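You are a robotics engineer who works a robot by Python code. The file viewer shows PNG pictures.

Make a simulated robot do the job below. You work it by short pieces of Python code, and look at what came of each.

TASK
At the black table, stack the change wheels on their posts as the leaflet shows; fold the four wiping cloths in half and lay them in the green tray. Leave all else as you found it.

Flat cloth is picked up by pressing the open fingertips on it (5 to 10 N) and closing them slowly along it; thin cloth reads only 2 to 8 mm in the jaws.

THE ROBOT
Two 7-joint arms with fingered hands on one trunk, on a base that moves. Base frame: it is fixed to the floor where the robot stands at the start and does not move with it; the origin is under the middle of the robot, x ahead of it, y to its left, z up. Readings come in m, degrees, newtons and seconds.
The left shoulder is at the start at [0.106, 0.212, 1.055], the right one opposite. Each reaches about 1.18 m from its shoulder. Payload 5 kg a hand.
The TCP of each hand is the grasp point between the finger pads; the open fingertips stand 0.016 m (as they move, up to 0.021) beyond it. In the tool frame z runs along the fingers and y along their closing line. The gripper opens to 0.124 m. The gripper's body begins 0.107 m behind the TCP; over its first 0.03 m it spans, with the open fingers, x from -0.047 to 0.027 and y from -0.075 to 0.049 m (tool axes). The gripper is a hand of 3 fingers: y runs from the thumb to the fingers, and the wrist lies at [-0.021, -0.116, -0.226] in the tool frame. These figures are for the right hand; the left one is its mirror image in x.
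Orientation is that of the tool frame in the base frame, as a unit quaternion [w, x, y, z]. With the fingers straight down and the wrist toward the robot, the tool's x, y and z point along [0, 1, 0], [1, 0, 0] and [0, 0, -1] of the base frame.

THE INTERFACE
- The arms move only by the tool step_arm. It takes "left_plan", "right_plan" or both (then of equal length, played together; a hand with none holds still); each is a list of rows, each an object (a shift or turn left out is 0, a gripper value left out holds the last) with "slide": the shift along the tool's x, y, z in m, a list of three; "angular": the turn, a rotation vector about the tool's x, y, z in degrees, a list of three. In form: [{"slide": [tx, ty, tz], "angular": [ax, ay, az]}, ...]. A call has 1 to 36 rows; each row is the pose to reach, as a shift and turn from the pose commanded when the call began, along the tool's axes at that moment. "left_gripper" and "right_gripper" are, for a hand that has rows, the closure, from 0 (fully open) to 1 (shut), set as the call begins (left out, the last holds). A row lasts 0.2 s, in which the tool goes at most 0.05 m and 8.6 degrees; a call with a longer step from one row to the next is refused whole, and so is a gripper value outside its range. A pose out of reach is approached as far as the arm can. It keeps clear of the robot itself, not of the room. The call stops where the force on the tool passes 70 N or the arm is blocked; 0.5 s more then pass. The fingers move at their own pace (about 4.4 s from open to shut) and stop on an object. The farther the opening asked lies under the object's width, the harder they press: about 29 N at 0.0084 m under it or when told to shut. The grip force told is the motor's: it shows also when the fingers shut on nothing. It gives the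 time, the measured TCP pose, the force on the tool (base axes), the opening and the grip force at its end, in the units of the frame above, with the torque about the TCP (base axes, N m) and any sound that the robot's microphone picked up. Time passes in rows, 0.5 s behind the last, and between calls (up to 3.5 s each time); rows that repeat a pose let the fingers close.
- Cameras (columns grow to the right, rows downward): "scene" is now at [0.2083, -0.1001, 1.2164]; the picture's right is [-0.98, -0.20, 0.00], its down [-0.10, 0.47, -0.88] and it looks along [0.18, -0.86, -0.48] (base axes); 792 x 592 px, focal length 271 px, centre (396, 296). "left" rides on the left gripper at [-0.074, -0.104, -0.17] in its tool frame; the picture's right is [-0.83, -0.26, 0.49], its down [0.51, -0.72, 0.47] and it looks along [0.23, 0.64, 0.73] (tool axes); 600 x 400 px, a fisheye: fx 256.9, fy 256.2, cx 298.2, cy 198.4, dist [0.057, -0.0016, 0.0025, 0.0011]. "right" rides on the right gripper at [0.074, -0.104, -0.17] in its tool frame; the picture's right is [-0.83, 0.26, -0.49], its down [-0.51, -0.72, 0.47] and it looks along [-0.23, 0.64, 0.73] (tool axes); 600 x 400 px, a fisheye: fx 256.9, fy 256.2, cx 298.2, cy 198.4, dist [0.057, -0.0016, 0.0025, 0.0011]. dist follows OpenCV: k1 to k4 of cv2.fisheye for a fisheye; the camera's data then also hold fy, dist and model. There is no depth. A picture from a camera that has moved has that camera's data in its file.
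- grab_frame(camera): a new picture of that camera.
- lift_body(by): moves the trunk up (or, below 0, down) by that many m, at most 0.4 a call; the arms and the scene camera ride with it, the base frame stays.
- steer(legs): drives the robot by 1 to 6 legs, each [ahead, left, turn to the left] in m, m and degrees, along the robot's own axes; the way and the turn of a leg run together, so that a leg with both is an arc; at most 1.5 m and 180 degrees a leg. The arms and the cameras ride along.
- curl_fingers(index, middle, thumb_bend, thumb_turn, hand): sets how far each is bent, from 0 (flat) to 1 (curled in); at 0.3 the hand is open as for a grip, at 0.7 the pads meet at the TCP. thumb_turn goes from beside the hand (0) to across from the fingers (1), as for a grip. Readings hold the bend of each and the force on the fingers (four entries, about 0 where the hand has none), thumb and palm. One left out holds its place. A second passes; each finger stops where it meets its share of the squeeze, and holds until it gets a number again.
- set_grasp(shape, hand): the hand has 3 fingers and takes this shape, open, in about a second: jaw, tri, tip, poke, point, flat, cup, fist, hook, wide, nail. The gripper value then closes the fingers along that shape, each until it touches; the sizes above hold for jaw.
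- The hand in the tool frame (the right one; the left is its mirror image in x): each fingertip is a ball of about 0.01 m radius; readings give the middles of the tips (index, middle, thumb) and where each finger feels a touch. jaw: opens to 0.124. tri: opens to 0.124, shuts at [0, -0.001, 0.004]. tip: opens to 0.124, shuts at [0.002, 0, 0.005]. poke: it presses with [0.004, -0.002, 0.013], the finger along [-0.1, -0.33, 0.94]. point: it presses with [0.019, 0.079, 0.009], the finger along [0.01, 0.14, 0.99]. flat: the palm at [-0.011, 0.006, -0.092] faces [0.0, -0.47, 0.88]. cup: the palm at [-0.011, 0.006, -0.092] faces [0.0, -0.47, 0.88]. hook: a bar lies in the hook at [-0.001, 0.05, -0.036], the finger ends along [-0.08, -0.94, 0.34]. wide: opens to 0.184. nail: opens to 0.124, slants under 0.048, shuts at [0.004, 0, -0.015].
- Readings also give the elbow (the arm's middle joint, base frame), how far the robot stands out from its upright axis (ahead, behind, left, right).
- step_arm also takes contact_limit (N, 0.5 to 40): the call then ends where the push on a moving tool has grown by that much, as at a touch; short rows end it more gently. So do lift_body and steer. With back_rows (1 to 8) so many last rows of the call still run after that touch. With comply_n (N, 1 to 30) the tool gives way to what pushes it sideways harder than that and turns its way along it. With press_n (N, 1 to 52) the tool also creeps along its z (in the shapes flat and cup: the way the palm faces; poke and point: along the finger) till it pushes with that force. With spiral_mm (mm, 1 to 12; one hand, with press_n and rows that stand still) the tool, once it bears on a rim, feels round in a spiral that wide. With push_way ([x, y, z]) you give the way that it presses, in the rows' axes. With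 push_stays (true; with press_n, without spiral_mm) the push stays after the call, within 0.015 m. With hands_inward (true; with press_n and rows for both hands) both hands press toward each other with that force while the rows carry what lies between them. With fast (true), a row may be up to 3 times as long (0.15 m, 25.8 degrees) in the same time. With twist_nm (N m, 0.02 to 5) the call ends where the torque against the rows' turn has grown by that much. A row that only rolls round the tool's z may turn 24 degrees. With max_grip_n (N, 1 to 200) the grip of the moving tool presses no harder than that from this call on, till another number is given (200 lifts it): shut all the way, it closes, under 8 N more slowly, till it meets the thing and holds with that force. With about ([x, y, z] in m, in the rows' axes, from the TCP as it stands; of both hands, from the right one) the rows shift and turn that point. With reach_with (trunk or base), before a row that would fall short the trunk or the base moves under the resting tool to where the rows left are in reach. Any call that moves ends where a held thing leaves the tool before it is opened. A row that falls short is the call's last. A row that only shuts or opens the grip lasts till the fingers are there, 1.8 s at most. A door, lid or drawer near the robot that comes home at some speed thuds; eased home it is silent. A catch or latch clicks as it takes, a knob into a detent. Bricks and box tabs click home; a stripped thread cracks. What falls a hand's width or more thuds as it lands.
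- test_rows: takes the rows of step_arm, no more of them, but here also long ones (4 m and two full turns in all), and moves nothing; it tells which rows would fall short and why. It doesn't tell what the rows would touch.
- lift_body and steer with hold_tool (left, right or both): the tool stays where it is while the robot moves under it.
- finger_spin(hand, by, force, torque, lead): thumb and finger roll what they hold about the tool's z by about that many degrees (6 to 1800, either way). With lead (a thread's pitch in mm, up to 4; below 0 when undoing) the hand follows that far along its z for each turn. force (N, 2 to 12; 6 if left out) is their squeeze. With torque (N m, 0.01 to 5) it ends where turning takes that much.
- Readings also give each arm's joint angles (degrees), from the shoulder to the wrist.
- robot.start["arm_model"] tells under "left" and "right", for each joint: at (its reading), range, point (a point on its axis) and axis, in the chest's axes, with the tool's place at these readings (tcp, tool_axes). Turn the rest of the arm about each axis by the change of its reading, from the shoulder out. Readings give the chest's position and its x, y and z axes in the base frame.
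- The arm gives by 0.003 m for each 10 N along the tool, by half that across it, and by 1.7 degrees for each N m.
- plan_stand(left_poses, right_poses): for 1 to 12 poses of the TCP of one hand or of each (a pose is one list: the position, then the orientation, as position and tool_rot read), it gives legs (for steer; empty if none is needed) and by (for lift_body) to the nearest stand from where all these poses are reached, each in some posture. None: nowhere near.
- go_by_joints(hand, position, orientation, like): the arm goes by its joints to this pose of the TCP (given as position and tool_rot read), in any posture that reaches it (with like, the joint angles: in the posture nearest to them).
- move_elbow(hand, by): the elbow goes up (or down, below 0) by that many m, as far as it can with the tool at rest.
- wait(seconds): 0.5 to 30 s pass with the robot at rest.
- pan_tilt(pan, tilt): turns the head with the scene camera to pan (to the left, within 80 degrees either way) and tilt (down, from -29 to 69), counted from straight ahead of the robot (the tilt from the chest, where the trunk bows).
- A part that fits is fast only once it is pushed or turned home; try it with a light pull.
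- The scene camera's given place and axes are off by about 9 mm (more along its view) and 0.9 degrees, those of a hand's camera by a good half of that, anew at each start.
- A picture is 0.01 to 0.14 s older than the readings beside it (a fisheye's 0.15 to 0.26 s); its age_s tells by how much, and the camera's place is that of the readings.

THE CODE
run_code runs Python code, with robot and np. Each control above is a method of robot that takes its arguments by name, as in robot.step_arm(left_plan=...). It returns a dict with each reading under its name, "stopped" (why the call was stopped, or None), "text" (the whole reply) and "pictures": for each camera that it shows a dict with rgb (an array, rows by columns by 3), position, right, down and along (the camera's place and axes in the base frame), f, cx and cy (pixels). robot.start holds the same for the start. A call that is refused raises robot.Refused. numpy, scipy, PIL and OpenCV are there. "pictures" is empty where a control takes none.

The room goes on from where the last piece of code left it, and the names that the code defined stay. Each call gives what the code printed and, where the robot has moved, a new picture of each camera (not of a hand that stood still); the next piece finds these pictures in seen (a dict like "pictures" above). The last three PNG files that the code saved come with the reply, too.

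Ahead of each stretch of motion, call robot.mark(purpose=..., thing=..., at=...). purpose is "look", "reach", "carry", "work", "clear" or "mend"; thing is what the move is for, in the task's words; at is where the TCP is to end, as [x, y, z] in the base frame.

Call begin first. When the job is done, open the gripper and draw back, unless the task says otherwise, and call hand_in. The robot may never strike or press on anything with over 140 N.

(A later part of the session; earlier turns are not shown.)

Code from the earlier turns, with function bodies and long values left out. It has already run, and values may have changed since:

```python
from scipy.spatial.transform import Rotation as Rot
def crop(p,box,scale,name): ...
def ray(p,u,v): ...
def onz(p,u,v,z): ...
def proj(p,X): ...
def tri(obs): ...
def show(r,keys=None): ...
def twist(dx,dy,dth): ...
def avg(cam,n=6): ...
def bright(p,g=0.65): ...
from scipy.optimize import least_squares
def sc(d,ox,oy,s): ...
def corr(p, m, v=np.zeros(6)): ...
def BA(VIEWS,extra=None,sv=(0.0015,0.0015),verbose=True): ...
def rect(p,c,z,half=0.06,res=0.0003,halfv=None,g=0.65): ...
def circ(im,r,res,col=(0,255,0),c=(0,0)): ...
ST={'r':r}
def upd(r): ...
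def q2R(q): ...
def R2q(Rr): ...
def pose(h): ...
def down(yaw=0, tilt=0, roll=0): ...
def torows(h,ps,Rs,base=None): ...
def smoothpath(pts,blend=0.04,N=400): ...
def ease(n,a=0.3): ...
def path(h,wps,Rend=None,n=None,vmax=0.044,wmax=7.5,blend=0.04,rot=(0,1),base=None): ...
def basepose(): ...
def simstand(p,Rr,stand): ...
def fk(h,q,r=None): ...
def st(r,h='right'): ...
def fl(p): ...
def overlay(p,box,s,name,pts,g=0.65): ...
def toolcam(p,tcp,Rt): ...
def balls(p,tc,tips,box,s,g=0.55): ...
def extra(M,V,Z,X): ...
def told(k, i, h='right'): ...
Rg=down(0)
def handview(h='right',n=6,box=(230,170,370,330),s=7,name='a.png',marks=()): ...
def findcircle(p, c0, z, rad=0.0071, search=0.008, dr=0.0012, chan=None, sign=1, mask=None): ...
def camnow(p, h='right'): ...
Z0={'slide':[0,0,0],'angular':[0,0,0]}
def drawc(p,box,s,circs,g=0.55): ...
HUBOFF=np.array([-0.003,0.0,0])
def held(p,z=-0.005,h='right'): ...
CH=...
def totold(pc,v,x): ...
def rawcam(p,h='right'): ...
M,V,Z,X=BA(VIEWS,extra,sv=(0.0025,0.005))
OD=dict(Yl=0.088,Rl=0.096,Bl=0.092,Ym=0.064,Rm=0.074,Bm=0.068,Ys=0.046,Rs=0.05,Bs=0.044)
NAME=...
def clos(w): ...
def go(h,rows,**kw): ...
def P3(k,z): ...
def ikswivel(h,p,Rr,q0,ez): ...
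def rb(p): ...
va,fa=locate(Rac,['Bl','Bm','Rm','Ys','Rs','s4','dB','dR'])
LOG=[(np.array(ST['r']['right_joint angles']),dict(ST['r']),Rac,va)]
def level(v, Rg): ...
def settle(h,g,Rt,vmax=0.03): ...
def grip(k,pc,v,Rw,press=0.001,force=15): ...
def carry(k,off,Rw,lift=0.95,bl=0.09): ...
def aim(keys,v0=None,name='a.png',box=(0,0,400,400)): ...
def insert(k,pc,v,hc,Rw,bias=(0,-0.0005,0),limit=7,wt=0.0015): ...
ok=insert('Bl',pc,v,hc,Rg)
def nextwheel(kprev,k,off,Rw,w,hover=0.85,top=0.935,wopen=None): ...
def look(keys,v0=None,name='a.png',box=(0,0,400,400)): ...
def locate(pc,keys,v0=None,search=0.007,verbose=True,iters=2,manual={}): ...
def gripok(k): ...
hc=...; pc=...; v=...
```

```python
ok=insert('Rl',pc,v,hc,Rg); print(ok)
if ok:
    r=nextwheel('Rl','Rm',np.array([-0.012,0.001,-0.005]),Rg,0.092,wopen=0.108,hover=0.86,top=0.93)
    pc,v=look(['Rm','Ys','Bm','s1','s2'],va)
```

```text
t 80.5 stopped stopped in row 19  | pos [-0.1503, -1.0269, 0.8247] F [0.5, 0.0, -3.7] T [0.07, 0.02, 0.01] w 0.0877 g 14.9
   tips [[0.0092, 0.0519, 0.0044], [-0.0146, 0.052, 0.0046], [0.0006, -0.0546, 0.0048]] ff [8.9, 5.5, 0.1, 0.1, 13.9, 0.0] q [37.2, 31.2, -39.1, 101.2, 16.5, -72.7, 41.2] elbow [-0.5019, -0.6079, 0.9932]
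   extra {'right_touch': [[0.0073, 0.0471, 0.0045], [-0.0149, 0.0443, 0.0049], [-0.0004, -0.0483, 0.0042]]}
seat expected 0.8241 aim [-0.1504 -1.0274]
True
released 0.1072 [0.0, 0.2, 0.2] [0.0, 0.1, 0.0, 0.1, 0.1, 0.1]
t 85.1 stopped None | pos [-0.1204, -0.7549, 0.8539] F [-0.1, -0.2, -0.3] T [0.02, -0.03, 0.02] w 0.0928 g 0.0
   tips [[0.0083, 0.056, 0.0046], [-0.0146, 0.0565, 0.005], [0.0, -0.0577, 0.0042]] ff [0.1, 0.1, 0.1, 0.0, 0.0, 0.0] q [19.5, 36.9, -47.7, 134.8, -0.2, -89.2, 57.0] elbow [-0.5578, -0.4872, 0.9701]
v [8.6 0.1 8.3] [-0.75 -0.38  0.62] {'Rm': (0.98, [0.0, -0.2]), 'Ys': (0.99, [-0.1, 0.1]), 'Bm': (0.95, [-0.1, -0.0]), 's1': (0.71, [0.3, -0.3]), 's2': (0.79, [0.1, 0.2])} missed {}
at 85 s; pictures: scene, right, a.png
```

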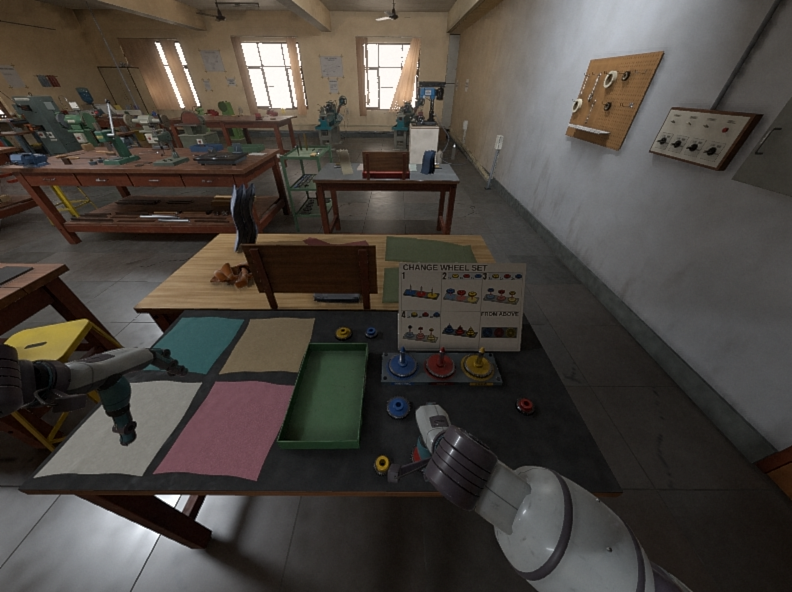

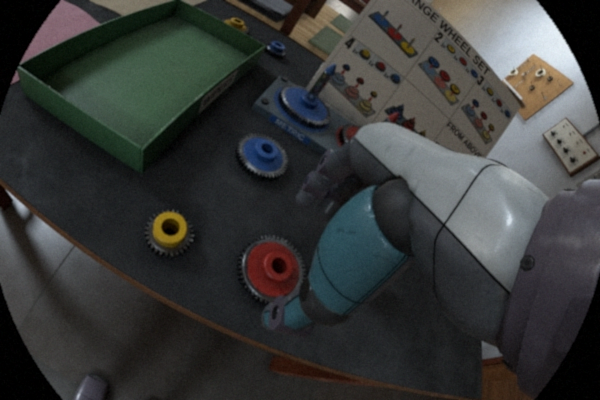

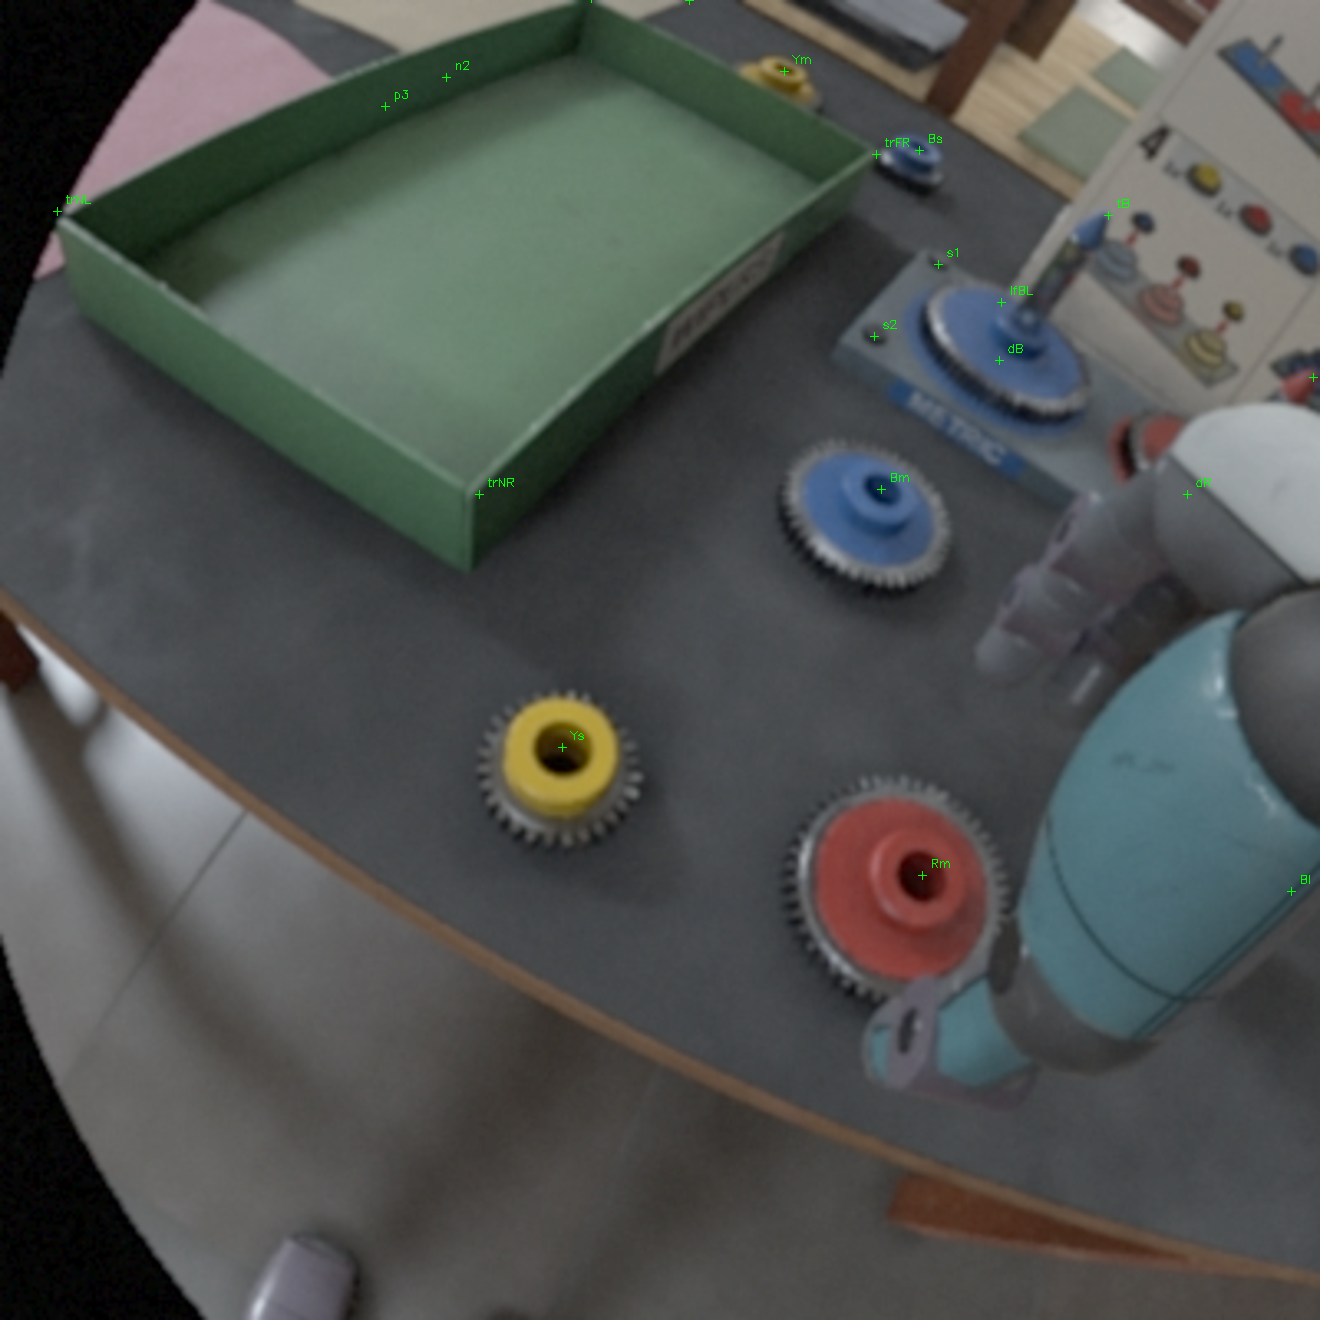

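```python
def level(v,Rg):
    w=0.35*np.array([v[3],v[4],0])+0.65*np.radians([-0.2,-0.32,0]); return Rot.from_rotvec(w).inv()*Rg
VP={'B':LOG[1][3],'R':LOG[3][3]}
r=grip('Rm',pc,v,Rg,press=0.0005,force=13)
if gripok('Rm'):
    r=carry('Rm',[-0.0128,0.0008,-0.0055],Rg,bl=0.09)
    pc,v,f,hc=aim(['Ym','Bs','Bm','s1','s2','s4'],VP['R']); print(totold(pc,v,X['tR']).round(4))
```

```text
hub [-0.1223 -0.753   0.8111] [-0.1223 -0.7528  0.8111] 0.98
t 86.0 stopped None | pos [-0.1182, -0.7527, 0.8087] F [-0.2, -0.7, 10.8] T [-0.2, 0.09, 0.01] w 0.0925 g 0.0
   tips [[0.0083, 0.056, 0.0046], [-0.0156, 0.0566, 0.0044], [0.0, -0.0577, 0.0042]] ff [0.1, 7.0, 0.0, 0.0, 3.8, 0.0] q [16.9, 36.5, -48.7, 130.3, -3.1, -83.8, 57.9] elbow [-0.5583, -0.4689, 0.9648]
   extra {'right_touch': [None, [-0.0161, 0.0554, 0.0159], [0.0048, -0.0646, 0.0152]]}
t 89.9 stopped None | pos [-0.1177, -0.7517, 0.8091] F [0.1, 0.4, 11.3] T [0.16, 0.04, 0.02] w 0.069 g 13.1
   tips [[0.0094, 0.0417, 0.0048], [-0.0157, 0.0511, 0.0034], [-0.0017, -0.0435, 0.0018]] ff [7.8, 4.2, 0.0, 0.1, 13.2, 0.1] q [17.0, 36.5, -48.6, 130.4, -2.7, -84.0, 57.8] elbow [-0.5569, -0.4691, 0.965]
   extra {'left_mean force': [-0.14, -0.11, 0.17], 'right_mean force': [-0.37, 0.41, 10.72], 'right_touch': [[0.0079, 0.0354, 0.0062], [-0.0155, 0.05, 0.0155], [0.0001, -0.0425, 0.0096]]}
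grip ok True 0.069
t 91.2 stopped stopped in row 5 (right hand): the held thing left the tool; the commanded pose is now the measured one | pos [-0.1198, -0.7564, 0.8792] F [-0.3, 0.0, -0.1] T [0.04, -0.03, 0.03] w 0.0409 g 0.0
   tips [[0.0078, 0.0243, 0.0051], [-0.0161, 0.0387, 0.0052], [-0.0002, -0.0265, 0.0027]] ff [0.1, 0.0, 0.0, 0.0, 0.1, 0.0] q [21.1, 36.3, -46.5, 137.0, 1.8, -92.7, 56.2] elbow [-0.5531, -0.4971, 0.9691]
   extra {'stopped in row 5 (right hand)': 'the held thing left the tool; the commanded pose is now the measured one'}
v [9.1 1.  7. ] [-0.38 -0.29  0.56] {'Ym': (0.64, [0.0, -0.2]), 'Bs': (0.65, [0.0, 0.1]), 'Bm': (0.95, [-0.3, -0.0]), 's1': (0.78, [0.3, -0.4]), 's2': (0.87, [0.1, 0.4])} missed {'s4': 0.02}
bore in tool [ 0.0036  0.008  -0.005 ] 0.22
[-0.153  -1.0261  0.898 ]
at 92 s; pictures: scene, right, a.png
```

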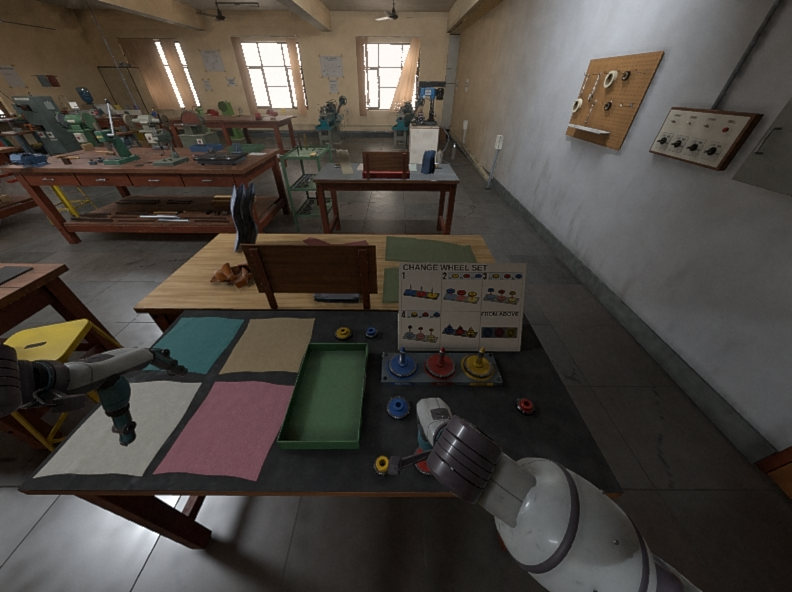

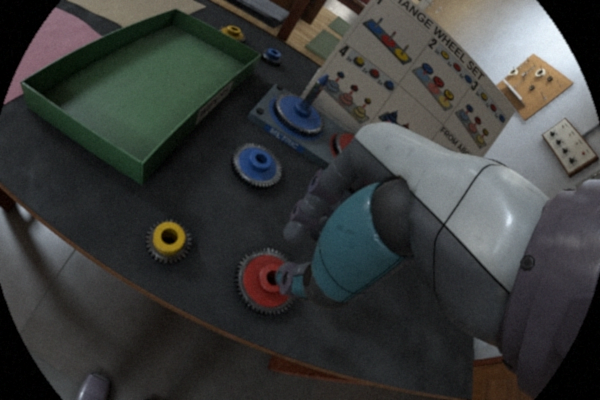

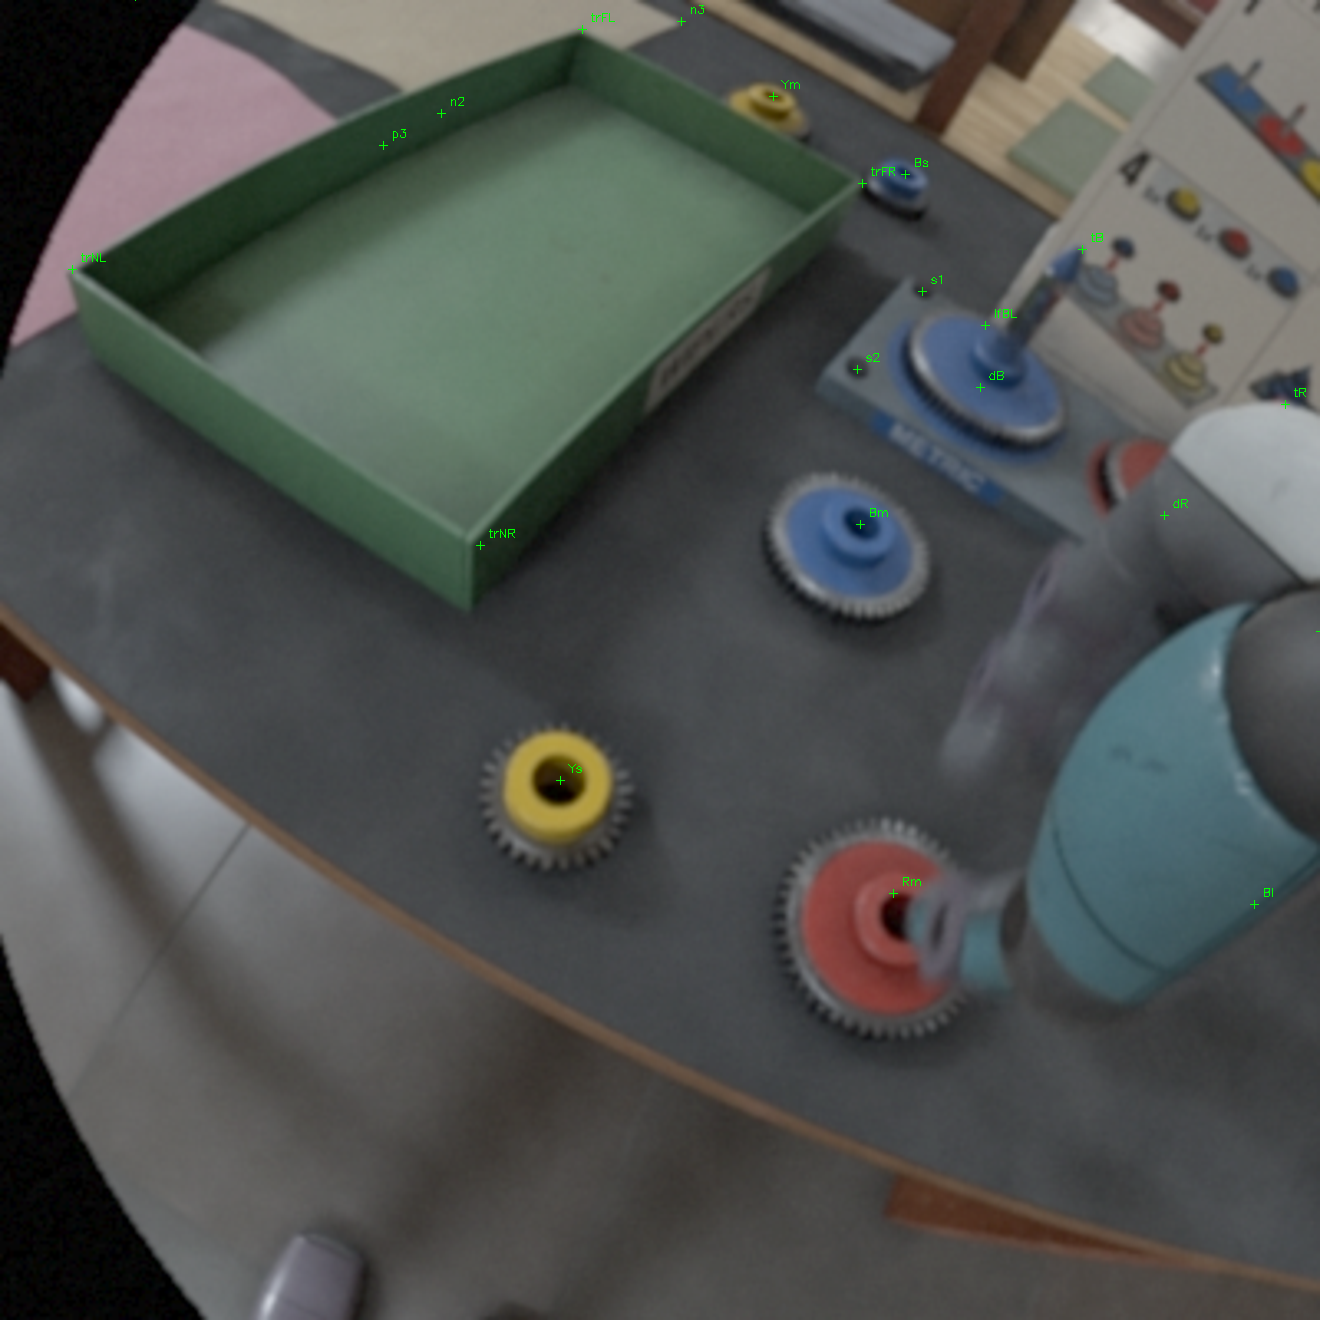

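```python
robot.mark(purpose='mend',thing=NAME['Rm'],at=[-0.121,-0.746,0.81])
c,s=findcircle(pc,totold(pc,v,X['Rm'])+[-0.003,0.006,0],0.8135,0.0071,0.005,0.0016,mask=lambda e:e[:,0]>0); print(c,s)
Rt=level(v,Rg); tg=c-Rt.apply(HUBOFF); tg[2]=0.85
r=go('right',path('right',[tg],Rt,n=5),right_gripper=clos(0.092)); st(r)
p=avg('right',8); pc=camnow(p); v,f=locate(pc,['Ys','Bm','s1','s2'],v)
c,s=findcircle(pc,c,0.8145,0.0071,0.005,0.0016); print(c,s)
def grip(k,hb,v,Rw,force=14,ztab=None):
    Rt=level(v,Rw); g=hb-Rt.apply(HUBOFF); g[2]=(ztab or hb[2]-0.0225)+0.0163
    r=settle('right',g,Rt); st(r)
    if max(r['right_finger forces'])<0.8:
        r=upd(robot.step_arm(right_plan=[Z0]*2,press_n=2.5)); st(r)
    if r['right_contact_force'][2]>14 or pose('right')[0][2]-g[2]>0.005: raise RuntimeError('fingers landed on something')
    up=max(0,r['right_contact_force'][2]-2.0)*0.00036
    rows=[{'slide':[0,0,-up],'angular':[0,0,0]}]*(2 if up>0.0004 else 1) if up>0.0004 else [Z0]
    r=upd(robot.step_arm(right_plan=rows,right_gripper=1.0,max_grip_n=force)); st(r)
    return r
def gripok(k):
    r=ST['r']; w=r['right_width']; t=r.get('right_touch',[None]*3); tp=r['right_fingertips']
    good=abs(w-(OD[k]-0.008))<0.006 and r['right_grip_force']>8 and all(x is not None and x[2]<0.0105 for x in t) and abs(tp[0][1]-tp[1][1])<0.005
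    print('grip ok',good,w); return good
r=grip('Rm',c,v,Rg,ztab=0.7935); gripok('Rm')
```

```text
[-0.12788274 -0.74992674  0.8135    ] 0.9978316496890964
t 93.6 stopped None | pos [-0.1247, -0.7496, 0.8505] F [-0.1, -0.1, -0.1] T [0.01, -0.02, 0.01] w 0.0897 g 0.1
   tips [[0.0085, 0.055, 0.0053], [-0.016, 0.0544, 0.0051], [-0.0002, -0.057, 0.0027]] ff [0.0, 0.1, 0.0, 0.0, 0.0, 0.0] q [18.4, 37.3, -47.2, 135.2, -0.4, -88.7, 57.0] elbow [-0.562, -0.4799, 0.9699]
v [8.5 1.1 6.1] [-0.45 -0.29  0.61] {'Ys': (0.99, [0.1, 0.0]), 'Bm': (0.95, [-0.1, -0.0]), 's1': (0.8, [0.2, -0.4]), 's2': (0.83, [-0.2, 0.4])} missed {}
[-0.12787114 -0.75015159  0.8145    ] 0.9781846861551551
t 94.4 stopped None | pos [-0.1248, -0.7491, 0.8092] F [0.0, 0.0, 0.3] T [0.01, 0.0, 0.01] w 0.0898 g 0.1
   tips [[0.0085, 0.055, 0.0053], [-0.016, 0.0544, 0.0051], [-0.0002, -0.057, 0.0027]] ff [0.1, 0.0, 0.0, 0.1, 0.0, 0.0] q [16.8, 37.5, -48.9, 131.1, -3.2, -84.0, 58.3] elbow [-0.5649, -0.4679, 0.969]
t 95.0 stopped None | pos [-0.1249, -0.7491, 0.8089] F [-0.3, 0.1, 2.2] T [-0.09, -0.01, 0.01] w 0.0898 g 0.0
   tips [[0.0085, 0.055, 0.0053], [-0.0159, 0.0561, 0.0041], [-0.0002, -0.057, 0.0027]] ff [0.0, 2.1, 0.1, 0.0, 0.1, 0.1] q [16.7, 37.5, -48.9, 131.1, -3.3, -83.9, 58.3] elbow [-0.5649, -0.4669, 0.969]
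   extra {'left_mean force': [-0.25, -0.39, 0.37], 'right_mean force': [-0.18, -0.03, 1.18], 'right_touch': [None, [-0.0126, 0.0548, 0.0158], None]}
t 97.5 stopped None | pos [-0.1249, -0.7485, 0.8093] F [-0.4, 0.4, 3.9] T [0.18, 0.0, -0.03] w 0.0633 g 14.2
   tips [[0.0087, 0.0423, 0.0049], [-0.0166, 0.0431, 0.0041], [0.001, -0.0405, 0.0033]] ff [8.1, 4.0, 0.1, 0.1, 13.8, 0.0] q [16.8, 37.5, -48.8, 131.1, -2.8, -84.1, 58.2] elbow [-0.565, -0.4678, 0.9691]
   extra {'left_mean force': [-0.25, -0.4, 0.28], 'right_mean force': [-0.32, 0.32, 3.52], 'right_touch': [[0.007, 0.0359, 0.0061], [-0.014, 0.0361, 0.0052], [0.0005, -0.037, 0.0083]]}
grip ok True 0.0633
at 98 s; pictures: scene, right
```

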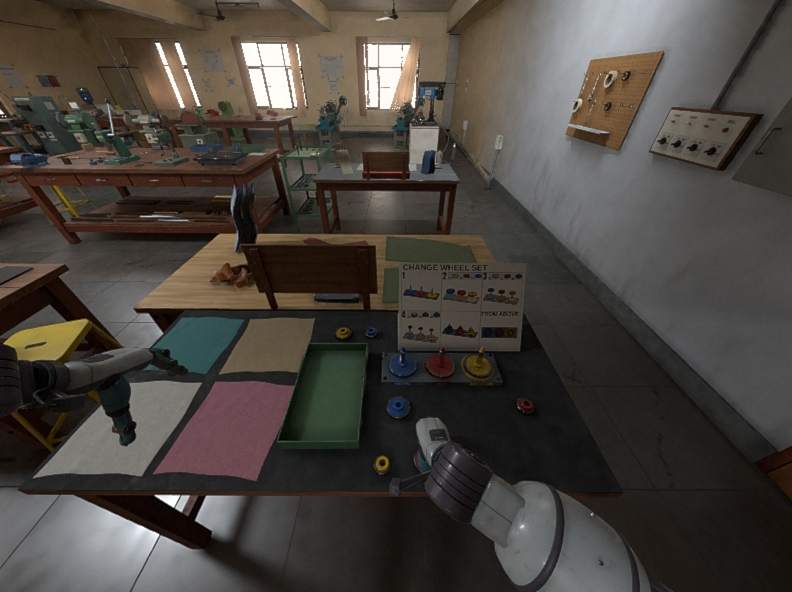

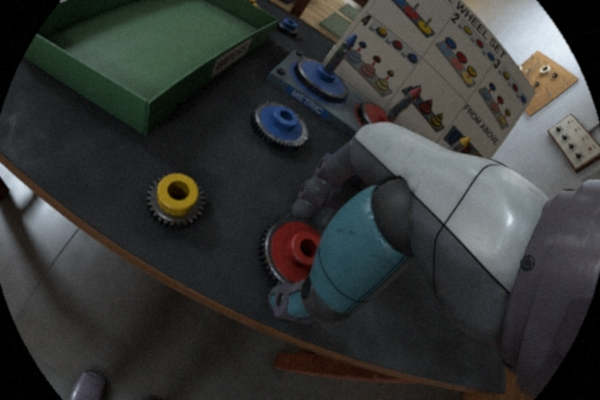

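```python
def carry(k,off,Rw,bl=0.09):
    tip=X['t'+k[0]]+np.array(off); tgt=tip-Rw.apply(HUBOFF); tgt[2]=tip[2]+0.033
    robot.mark(purpose='carry',thing=NAME[k],at=fl([tgt[0],tgt[1],tip[2]-0.077+0.022*'lms'.index(k[1])]))
    p0,R0=pose('right'); w0=ST['r']['right_width']
    r=upd(robot.step_arm(right_plan=torows('right',[p0+[0,0,0.004],p0+[0,0,0.011]],[R0]*2))); st(r)
    t=r.get('right_touch',[None]*3)
    if r['stopped'] or abs(r['right_width']-w0)>0.003 or any(x is None or x[2]>0.0085 for x in t): raise RuntimeError('grip doubtful')
    p0,R0=pose('right'); top=np.r_[p0[:2],tgt[2]+0.01]
    r=go('right',path('right',[top,tgt+[0,0,0.01],tgt],Rw,vmax=0.034,blend=[bl,0.03],rot=(0.25,0.9))); st(r)
    if r['stopped']: raise RuntimeError('stopped')
    return r
r=carry('Rm',[-0.0128,0.0008,-0.0055],Rg,bl=0.09)
pc,v,f,hc=aim(['Ym','Bs','Bm','s1','s2','s4'],VP['R']); print(totold(pc,v,X['tR']).round(4))
```

```text
t 98.5 stopped None | pos [-0.1254, -0.7496, 0.8186] F [-0.2, -0.1, -3.4] T [0.02, -0.04, 0.01] w 0.0627 g 13.9
   tips [[0.0087, 0.0423, 0.0049], [-0.0138, 0.0427, 0.0044], [0.001, -0.0405, 0.0033]] ff [7.9, 4.6, 0.1, 0.0, 12.0, 0.1] q [17.0, 37.5, -48.4, 132.1, -2.6, -85.1, 57.9] elbow [-0.565, -0.4699, 0.9691]
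   extra {'right_touch': [[0.0073, 0.0351, 0.0046], [-0.0141, 0.0353, 0.0048], [-0.0022, -0.0331, 0.0035]]}
t 101.9 stopped None | pos [-0.1505, -1.0253, 0.9347] F [0.0, 0.0, -3.3] T [0.01, -0.01, 0.0] w 0.0625 g 14.0
   tips [[0.0087, 0.0423, 0.0049], [-0.015, 0.043, 0.0043], [0.001, -0.0405, 0.0033]] ff [7.9, 4.2, 0.0, 0.0, 11.8, 0.0] q [42.4, 32.1, -36.1, 109.1, 21.5, -84.4, 40.2] elbow [-0.5051, -0.64, 1.0178]
   extra {'right_touch': [[0.008, 0.0355, 0.0047], [-0.0144, 0.0346, 0.0048], [-0.001, -0.0337, 0.0044]]}
v [ 9.4 -1.   6.6] [-0.21 -0.48  0.85] {'Ym': (0.98, [-0.3, -0.0]), 'Bs': (0.99, [0.1, -0.0]), 'Bm': (1.0, [-0.4, 0.3]), 's1': (0.94, [0.7, -0.2]), 's2': (0.91, [0.3, -0.0]), 's4': (0.89, [-0.3, -0.1])} missed {}
bore in tool [-0.0029  0.0001 -0.005 ] 1.0
[-0.1522 -1.0243  0.9006]
at 102 s; pictures: scene, right, a.png
```

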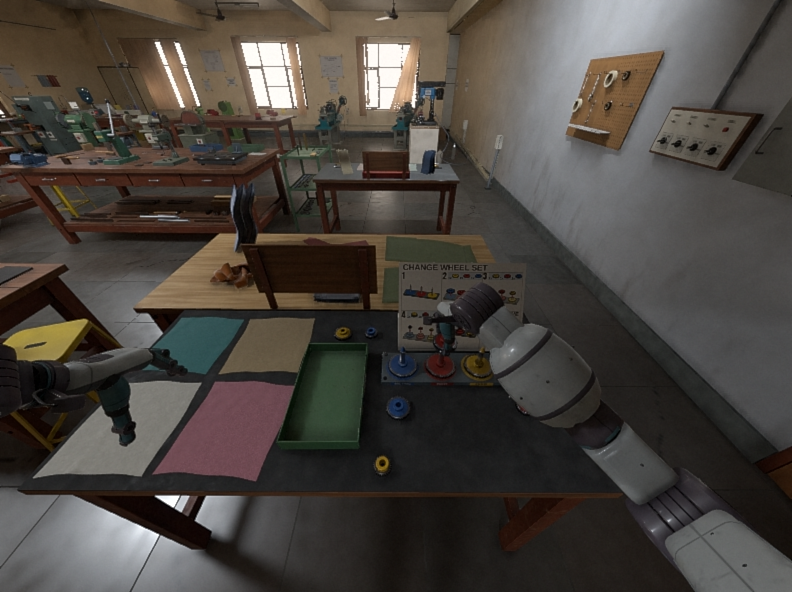

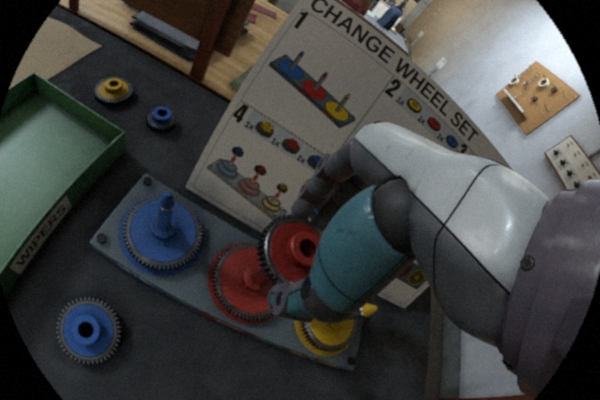

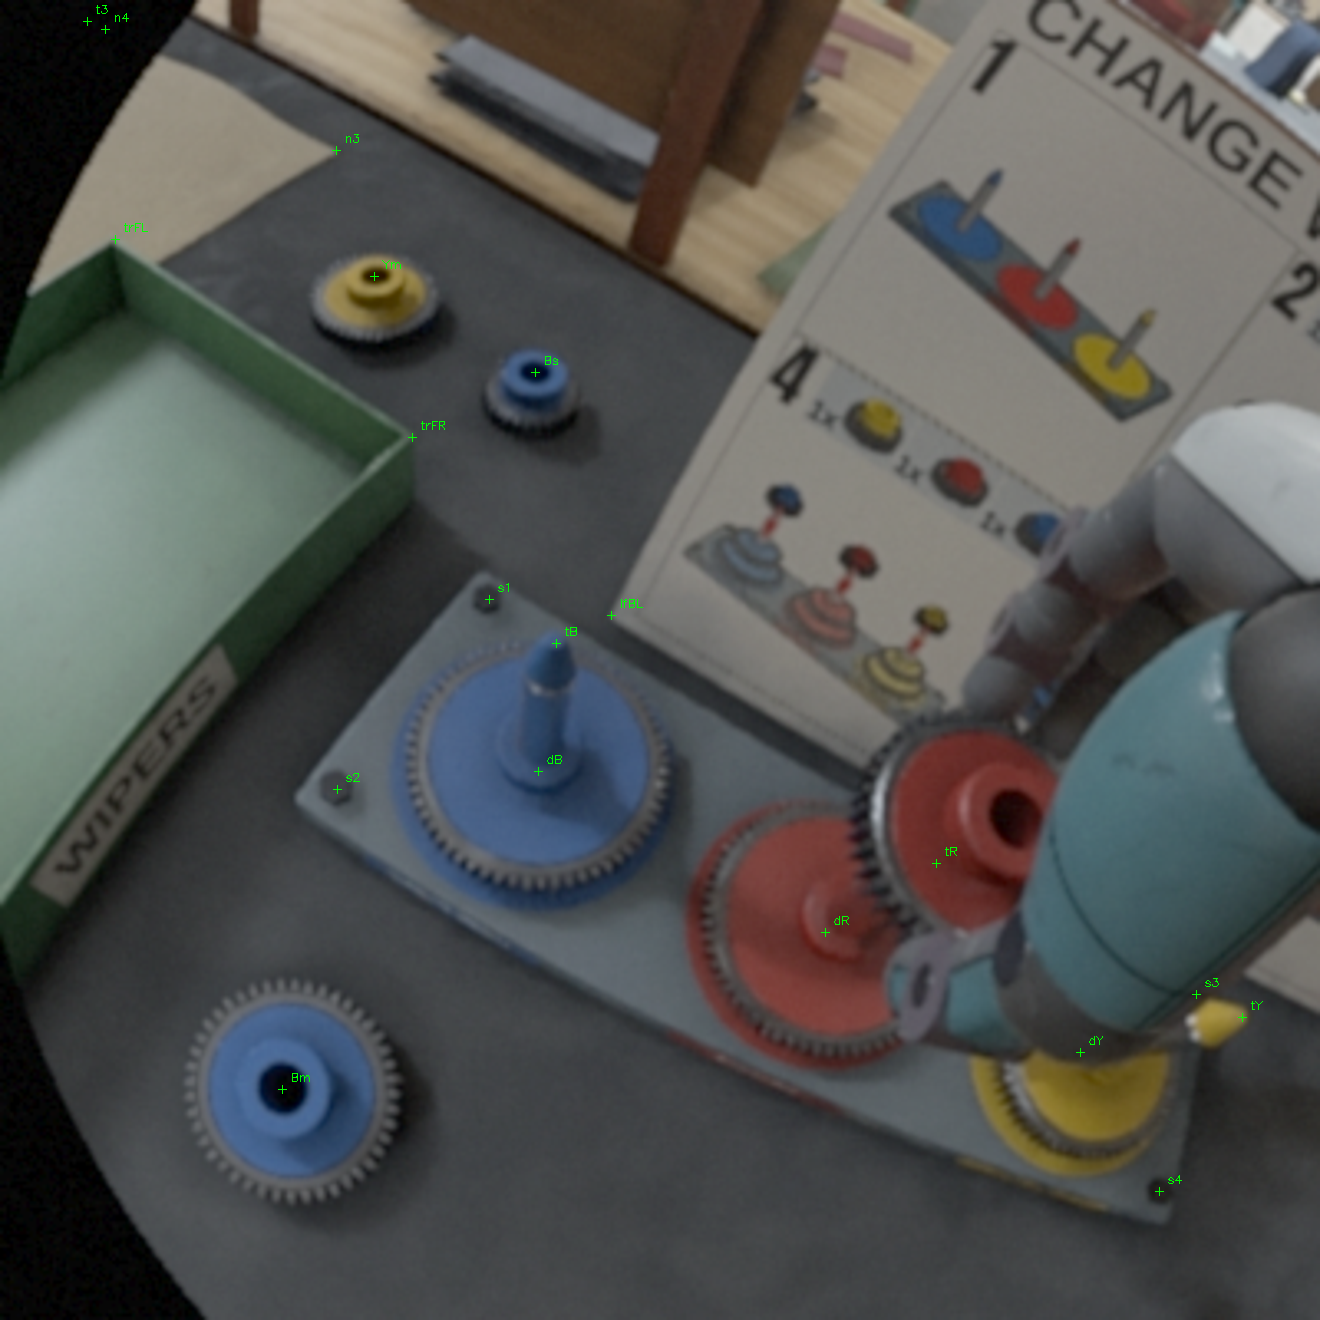

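```python
ok=insert('Rm',pc,v,hc,Rg,bias=(0,-0.0008,0),limit=6); print(ok)
if ok:
    r=nextwheel('Rm','Bm',np.array([-0.012,0.001,-0.0055]),Rg,0.086,hover=0.86,top=0.93)
    pc,v=look(['Bm','Ys','Ym','Bs','s1','s2'],VP['B'])
    hb=totold(pc,v,X['Bm']); c,s=findcircle(pc,hb,hb[2],0.0071,0.003,0.0016); print(hb,c,s)
```

```text
t 106.6 stopped stopped in row 16  | pos [-0.1483, -1.025, 0.8481] F [0.5, 0.2, -1.0] T [0.04, 0.06, -0.03] w 0.0625 g 13.9
   tips [[0.0087, 0.0423, 0.0049], [-0.015, 0.043, 0.0043], [0.001, -0.0405, 0.0033]] ff [7.9, 4.7, 0.0, 0.1, 12.7, 0.0] q [37.7, 30.8, -37.7, 103.3, 16.9, -75.7, 40.2] elbow [-0.499, -0.6108, 0.994]
   extra {'right_touch': [[0.0071, 0.0341, 0.0054], [-0.0135, 0.0344, 0.0047], [-0.0021, -0.0337, 0.0039]]}
seat expected 0.8453 aim [-0.1494 -1.0246]
True
released 0.0868 [0.0, 0.2, 0.0] [0.0, 0.0, 0.0, 0.0, 0.0, 0.0]
t 110.5 stopped None | pos [-0.0356, -0.8709, 0.8554] F [-0.1, 0.0, 0.0] T [0.0, -0.02, 0.02] w 0.087 g 0.0
   tips [[0.0088, 0.0531, 0.005], [-0.0161, 0.0535, 0.0054], [0.0004, -0.0539, 0.0039]] ff [0.0, 0.0, 0.0, 0.0, 0.0, 0.0] q [31.9, 24.8, -47.7, 118.4, 3.5, -88.8, 52.2] elbow [-0.455, -0.571, 0.951]
v [10.  -0.1  6.6] [-0.31 -0.21  0.62] {'Bm': (0.97, [-0.4, -0.1]), 'Ym': (0.9, [-0.2, -0.0]), 'Bs': (0.88, [0.0, 0.3]), 's1': (0.7, [0.8, -1.0]), 's2': (0.91, [0.2, 0.4])} missed {}
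[-0.03883502 -0.87120139  0.81342011] [-0.03920587 -0.87133195  0.81342011] 0.9738707964432214
at 110 s; pictures: scene, right, a.png
```

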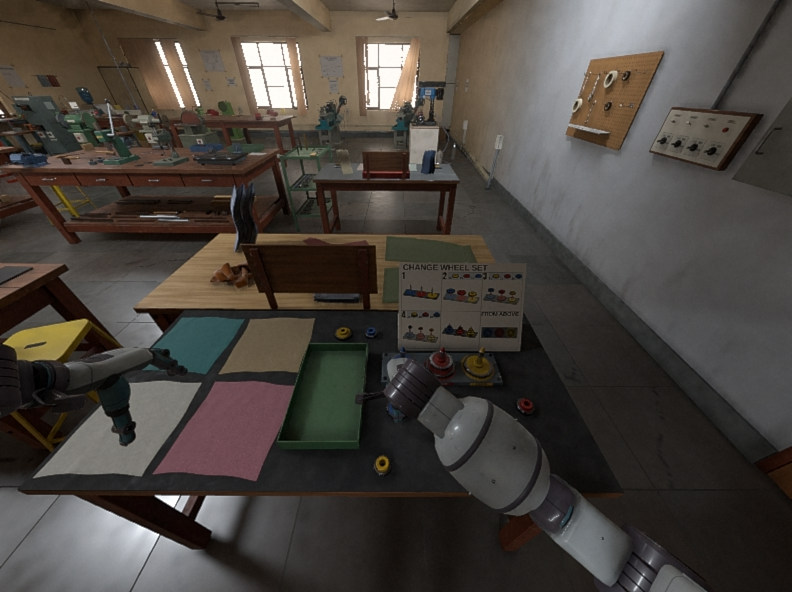

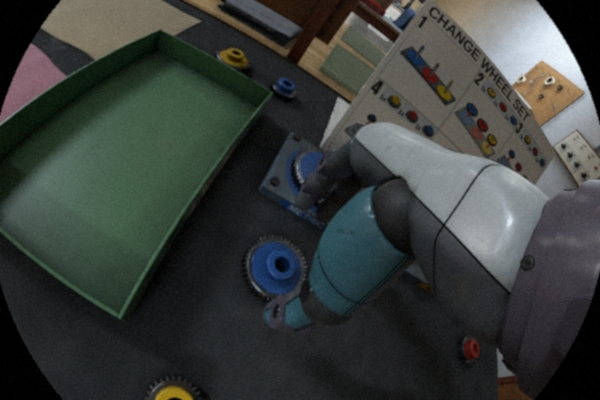

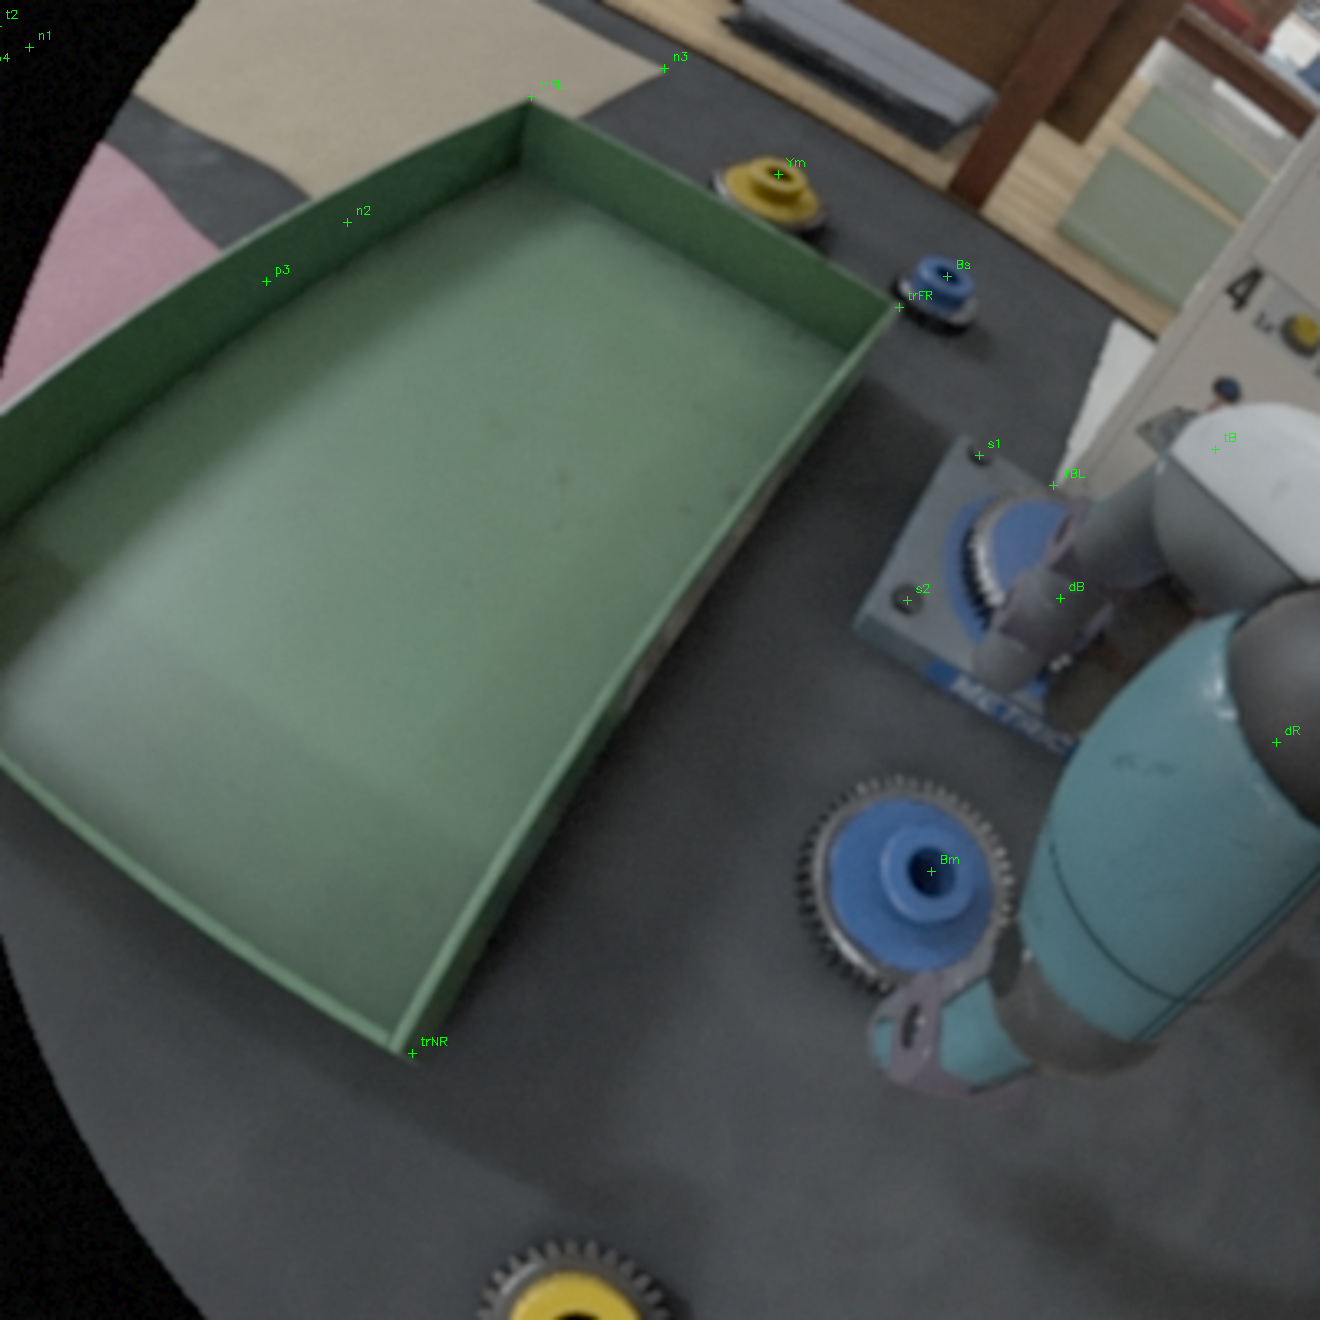

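```python
r=grip('Bm',c,v,Rg,ztab=0.7918)
if gripok('Bm'):
    r=carry('Bm',[-0.0134,0.0006,-0.006],Rg,bl=0.05)
    pc,v,f,hc=aim(['Ym','Bs','s1','s2'],VP['B']); print(totold(pc,v,X['tB']).round(4))
```

```text
t 111.4 stopped None | pos [-0.0366, -0.8715, 0.8078] F [-0.4, -0.1, 0.4] T [0.04, -0.06, 0.04] w 0.0871 g 0.1
   tips [[0.0088, 0.0531, 0.005], [-0.0161, 0.0535, 0.0054], [-0.0002, -0.0558, 0.0043]] ff [0.1, 0.1, 0.0, 0.1, 0.4, 0.0] q [29.7, 24.7, -48.6, 114.2, 1.0, -83.6, 52.7] elbow [-0.456, -0.5539, 0.9441]
   extra {'right_touch': [None, None, [0.0044, -0.0613, 0.0152]]}
t 111.9 stopped None | pos [-0.0363, -0.8715, 0.8077] F [-0.2, -0.1, 2.9] T [0.08, 0.02, 0.01] w 0.0867 g 0.0
   tips [[0.0088, 0.0531, 0.005], [-0.0161, 0.0535, 0.0054], [-0.0004, -0.0541, 0.0037]] ff [0.1, 1.1, 0.1, 0.1, 2.0, 0.1] q [29.7, 24.6, -48.7, 114.2, 1.1, -83.6, 52.7] elbow [-0.456, -0.5539, 0.9441]
   extra {'left_mean force': [-0.07, -0.37, 0.15], 'right_mean force': [-0.34, 0.11, 1.25], 'right_touch': [None, [-0.0145, 0.0526, 0.0164], [0.0052, -0.0613, 0.0152]]}
t 114.4 stopped None | pos [-0.036, -0.8704, 0.8079] F [-0.2, 1.9, 3.2] T [0.28, 0.01, 0.0] w 0.0606 g 13.7
   tips [[0.009, 0.04, 0.0049], [-0.0165, 0.04, 0.0043], [0.0003, -0.0413, 0.0033]] ff [6.5, 3.8, 0.0, 0.0, 14.2, 0.0] q [29.8, 24.6, -48.6, 114.2, 1.5, -83.9, 52.5] elbow [-0.455, -0.555, 0.944]
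   extra {'left_mean force': [-0.18, -0.41, 0.11], 'right_mean force': [-0.35, 0.74, 3.37], 'right_touch': [[0.0068, 0.0338, 0.0045], [-0.0127, 0.0331, 0.0044], [0.0001, -0.0379, 0.0066]]}
grip ok True 0.0606
t 115.3 stopped None | pos [-0.0369, -0.8713, 0.8178] F [0.0, 0.4, -3.2] T [-0.05, 0.0, -0.02] w 0.0601 g 14.4
   tips [[0.0079, 0.0403, 0.0053], [-0.0165, 0.04, 0.0043], [-0.0001, -0.0409, 0.0037]] ff [7.7, 4.5, 0.0, 0.1, 11.7, 0.0] q [30.0, 24.6, -48.3, 115.1, 1.5, -84.8, 52.3] elbow [-0.4559, -0.5572, 0.9452]
   extra {'right_touch': [[0.0067, 0.0331, 0.0051], [-0.0145, 0.0333, 0.0036], [-0.002, -0.0334, 0.0047]]}
t 117.9 stopped None | pos [-0.0313, -1.0076, 0.9342] F [0.1, 0.1, -2.8] T [0.02, 0.01, 0.0] w 0.0601 g 14.2
   tips [[0.0079, 0.0403, 0.0053], [-0.0165, 0.04, 0.0043], [-0.0001, -0.0409, 0.0037]] ff [7.8, 4.6, 0.1, 0.0, 11.8, 0.1] q [45.1, 20.2, -41.2, 105.8, 12.8, -89.8, 43.5] elbow [-0.4068, -0.6619, 0.995]
   extra {'right_touch': [[0.0074, 0.0332, 0.0055], [-0.0128, 0.0327, 0.004], [-0.0014, -0.0341, 0.0037]]}
v [ 9.8 -0.   7.8] [-0.21 -0.17  0.84] {'Ym': (0.99, [-0.3, 0.0]), 'Bs': (0.99, [0.2, 0.2]), 's1': (0.75, [0.2, -0.5]), 's2': (0.99, [-0.1, 0.1])} missed {}
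bore in tool [-0.0031 -0.0003 -0.005 ] 1.0
[-0.0333 -1.0071  0.8993]
at 118 s; pictures: scene, right, a.png
```

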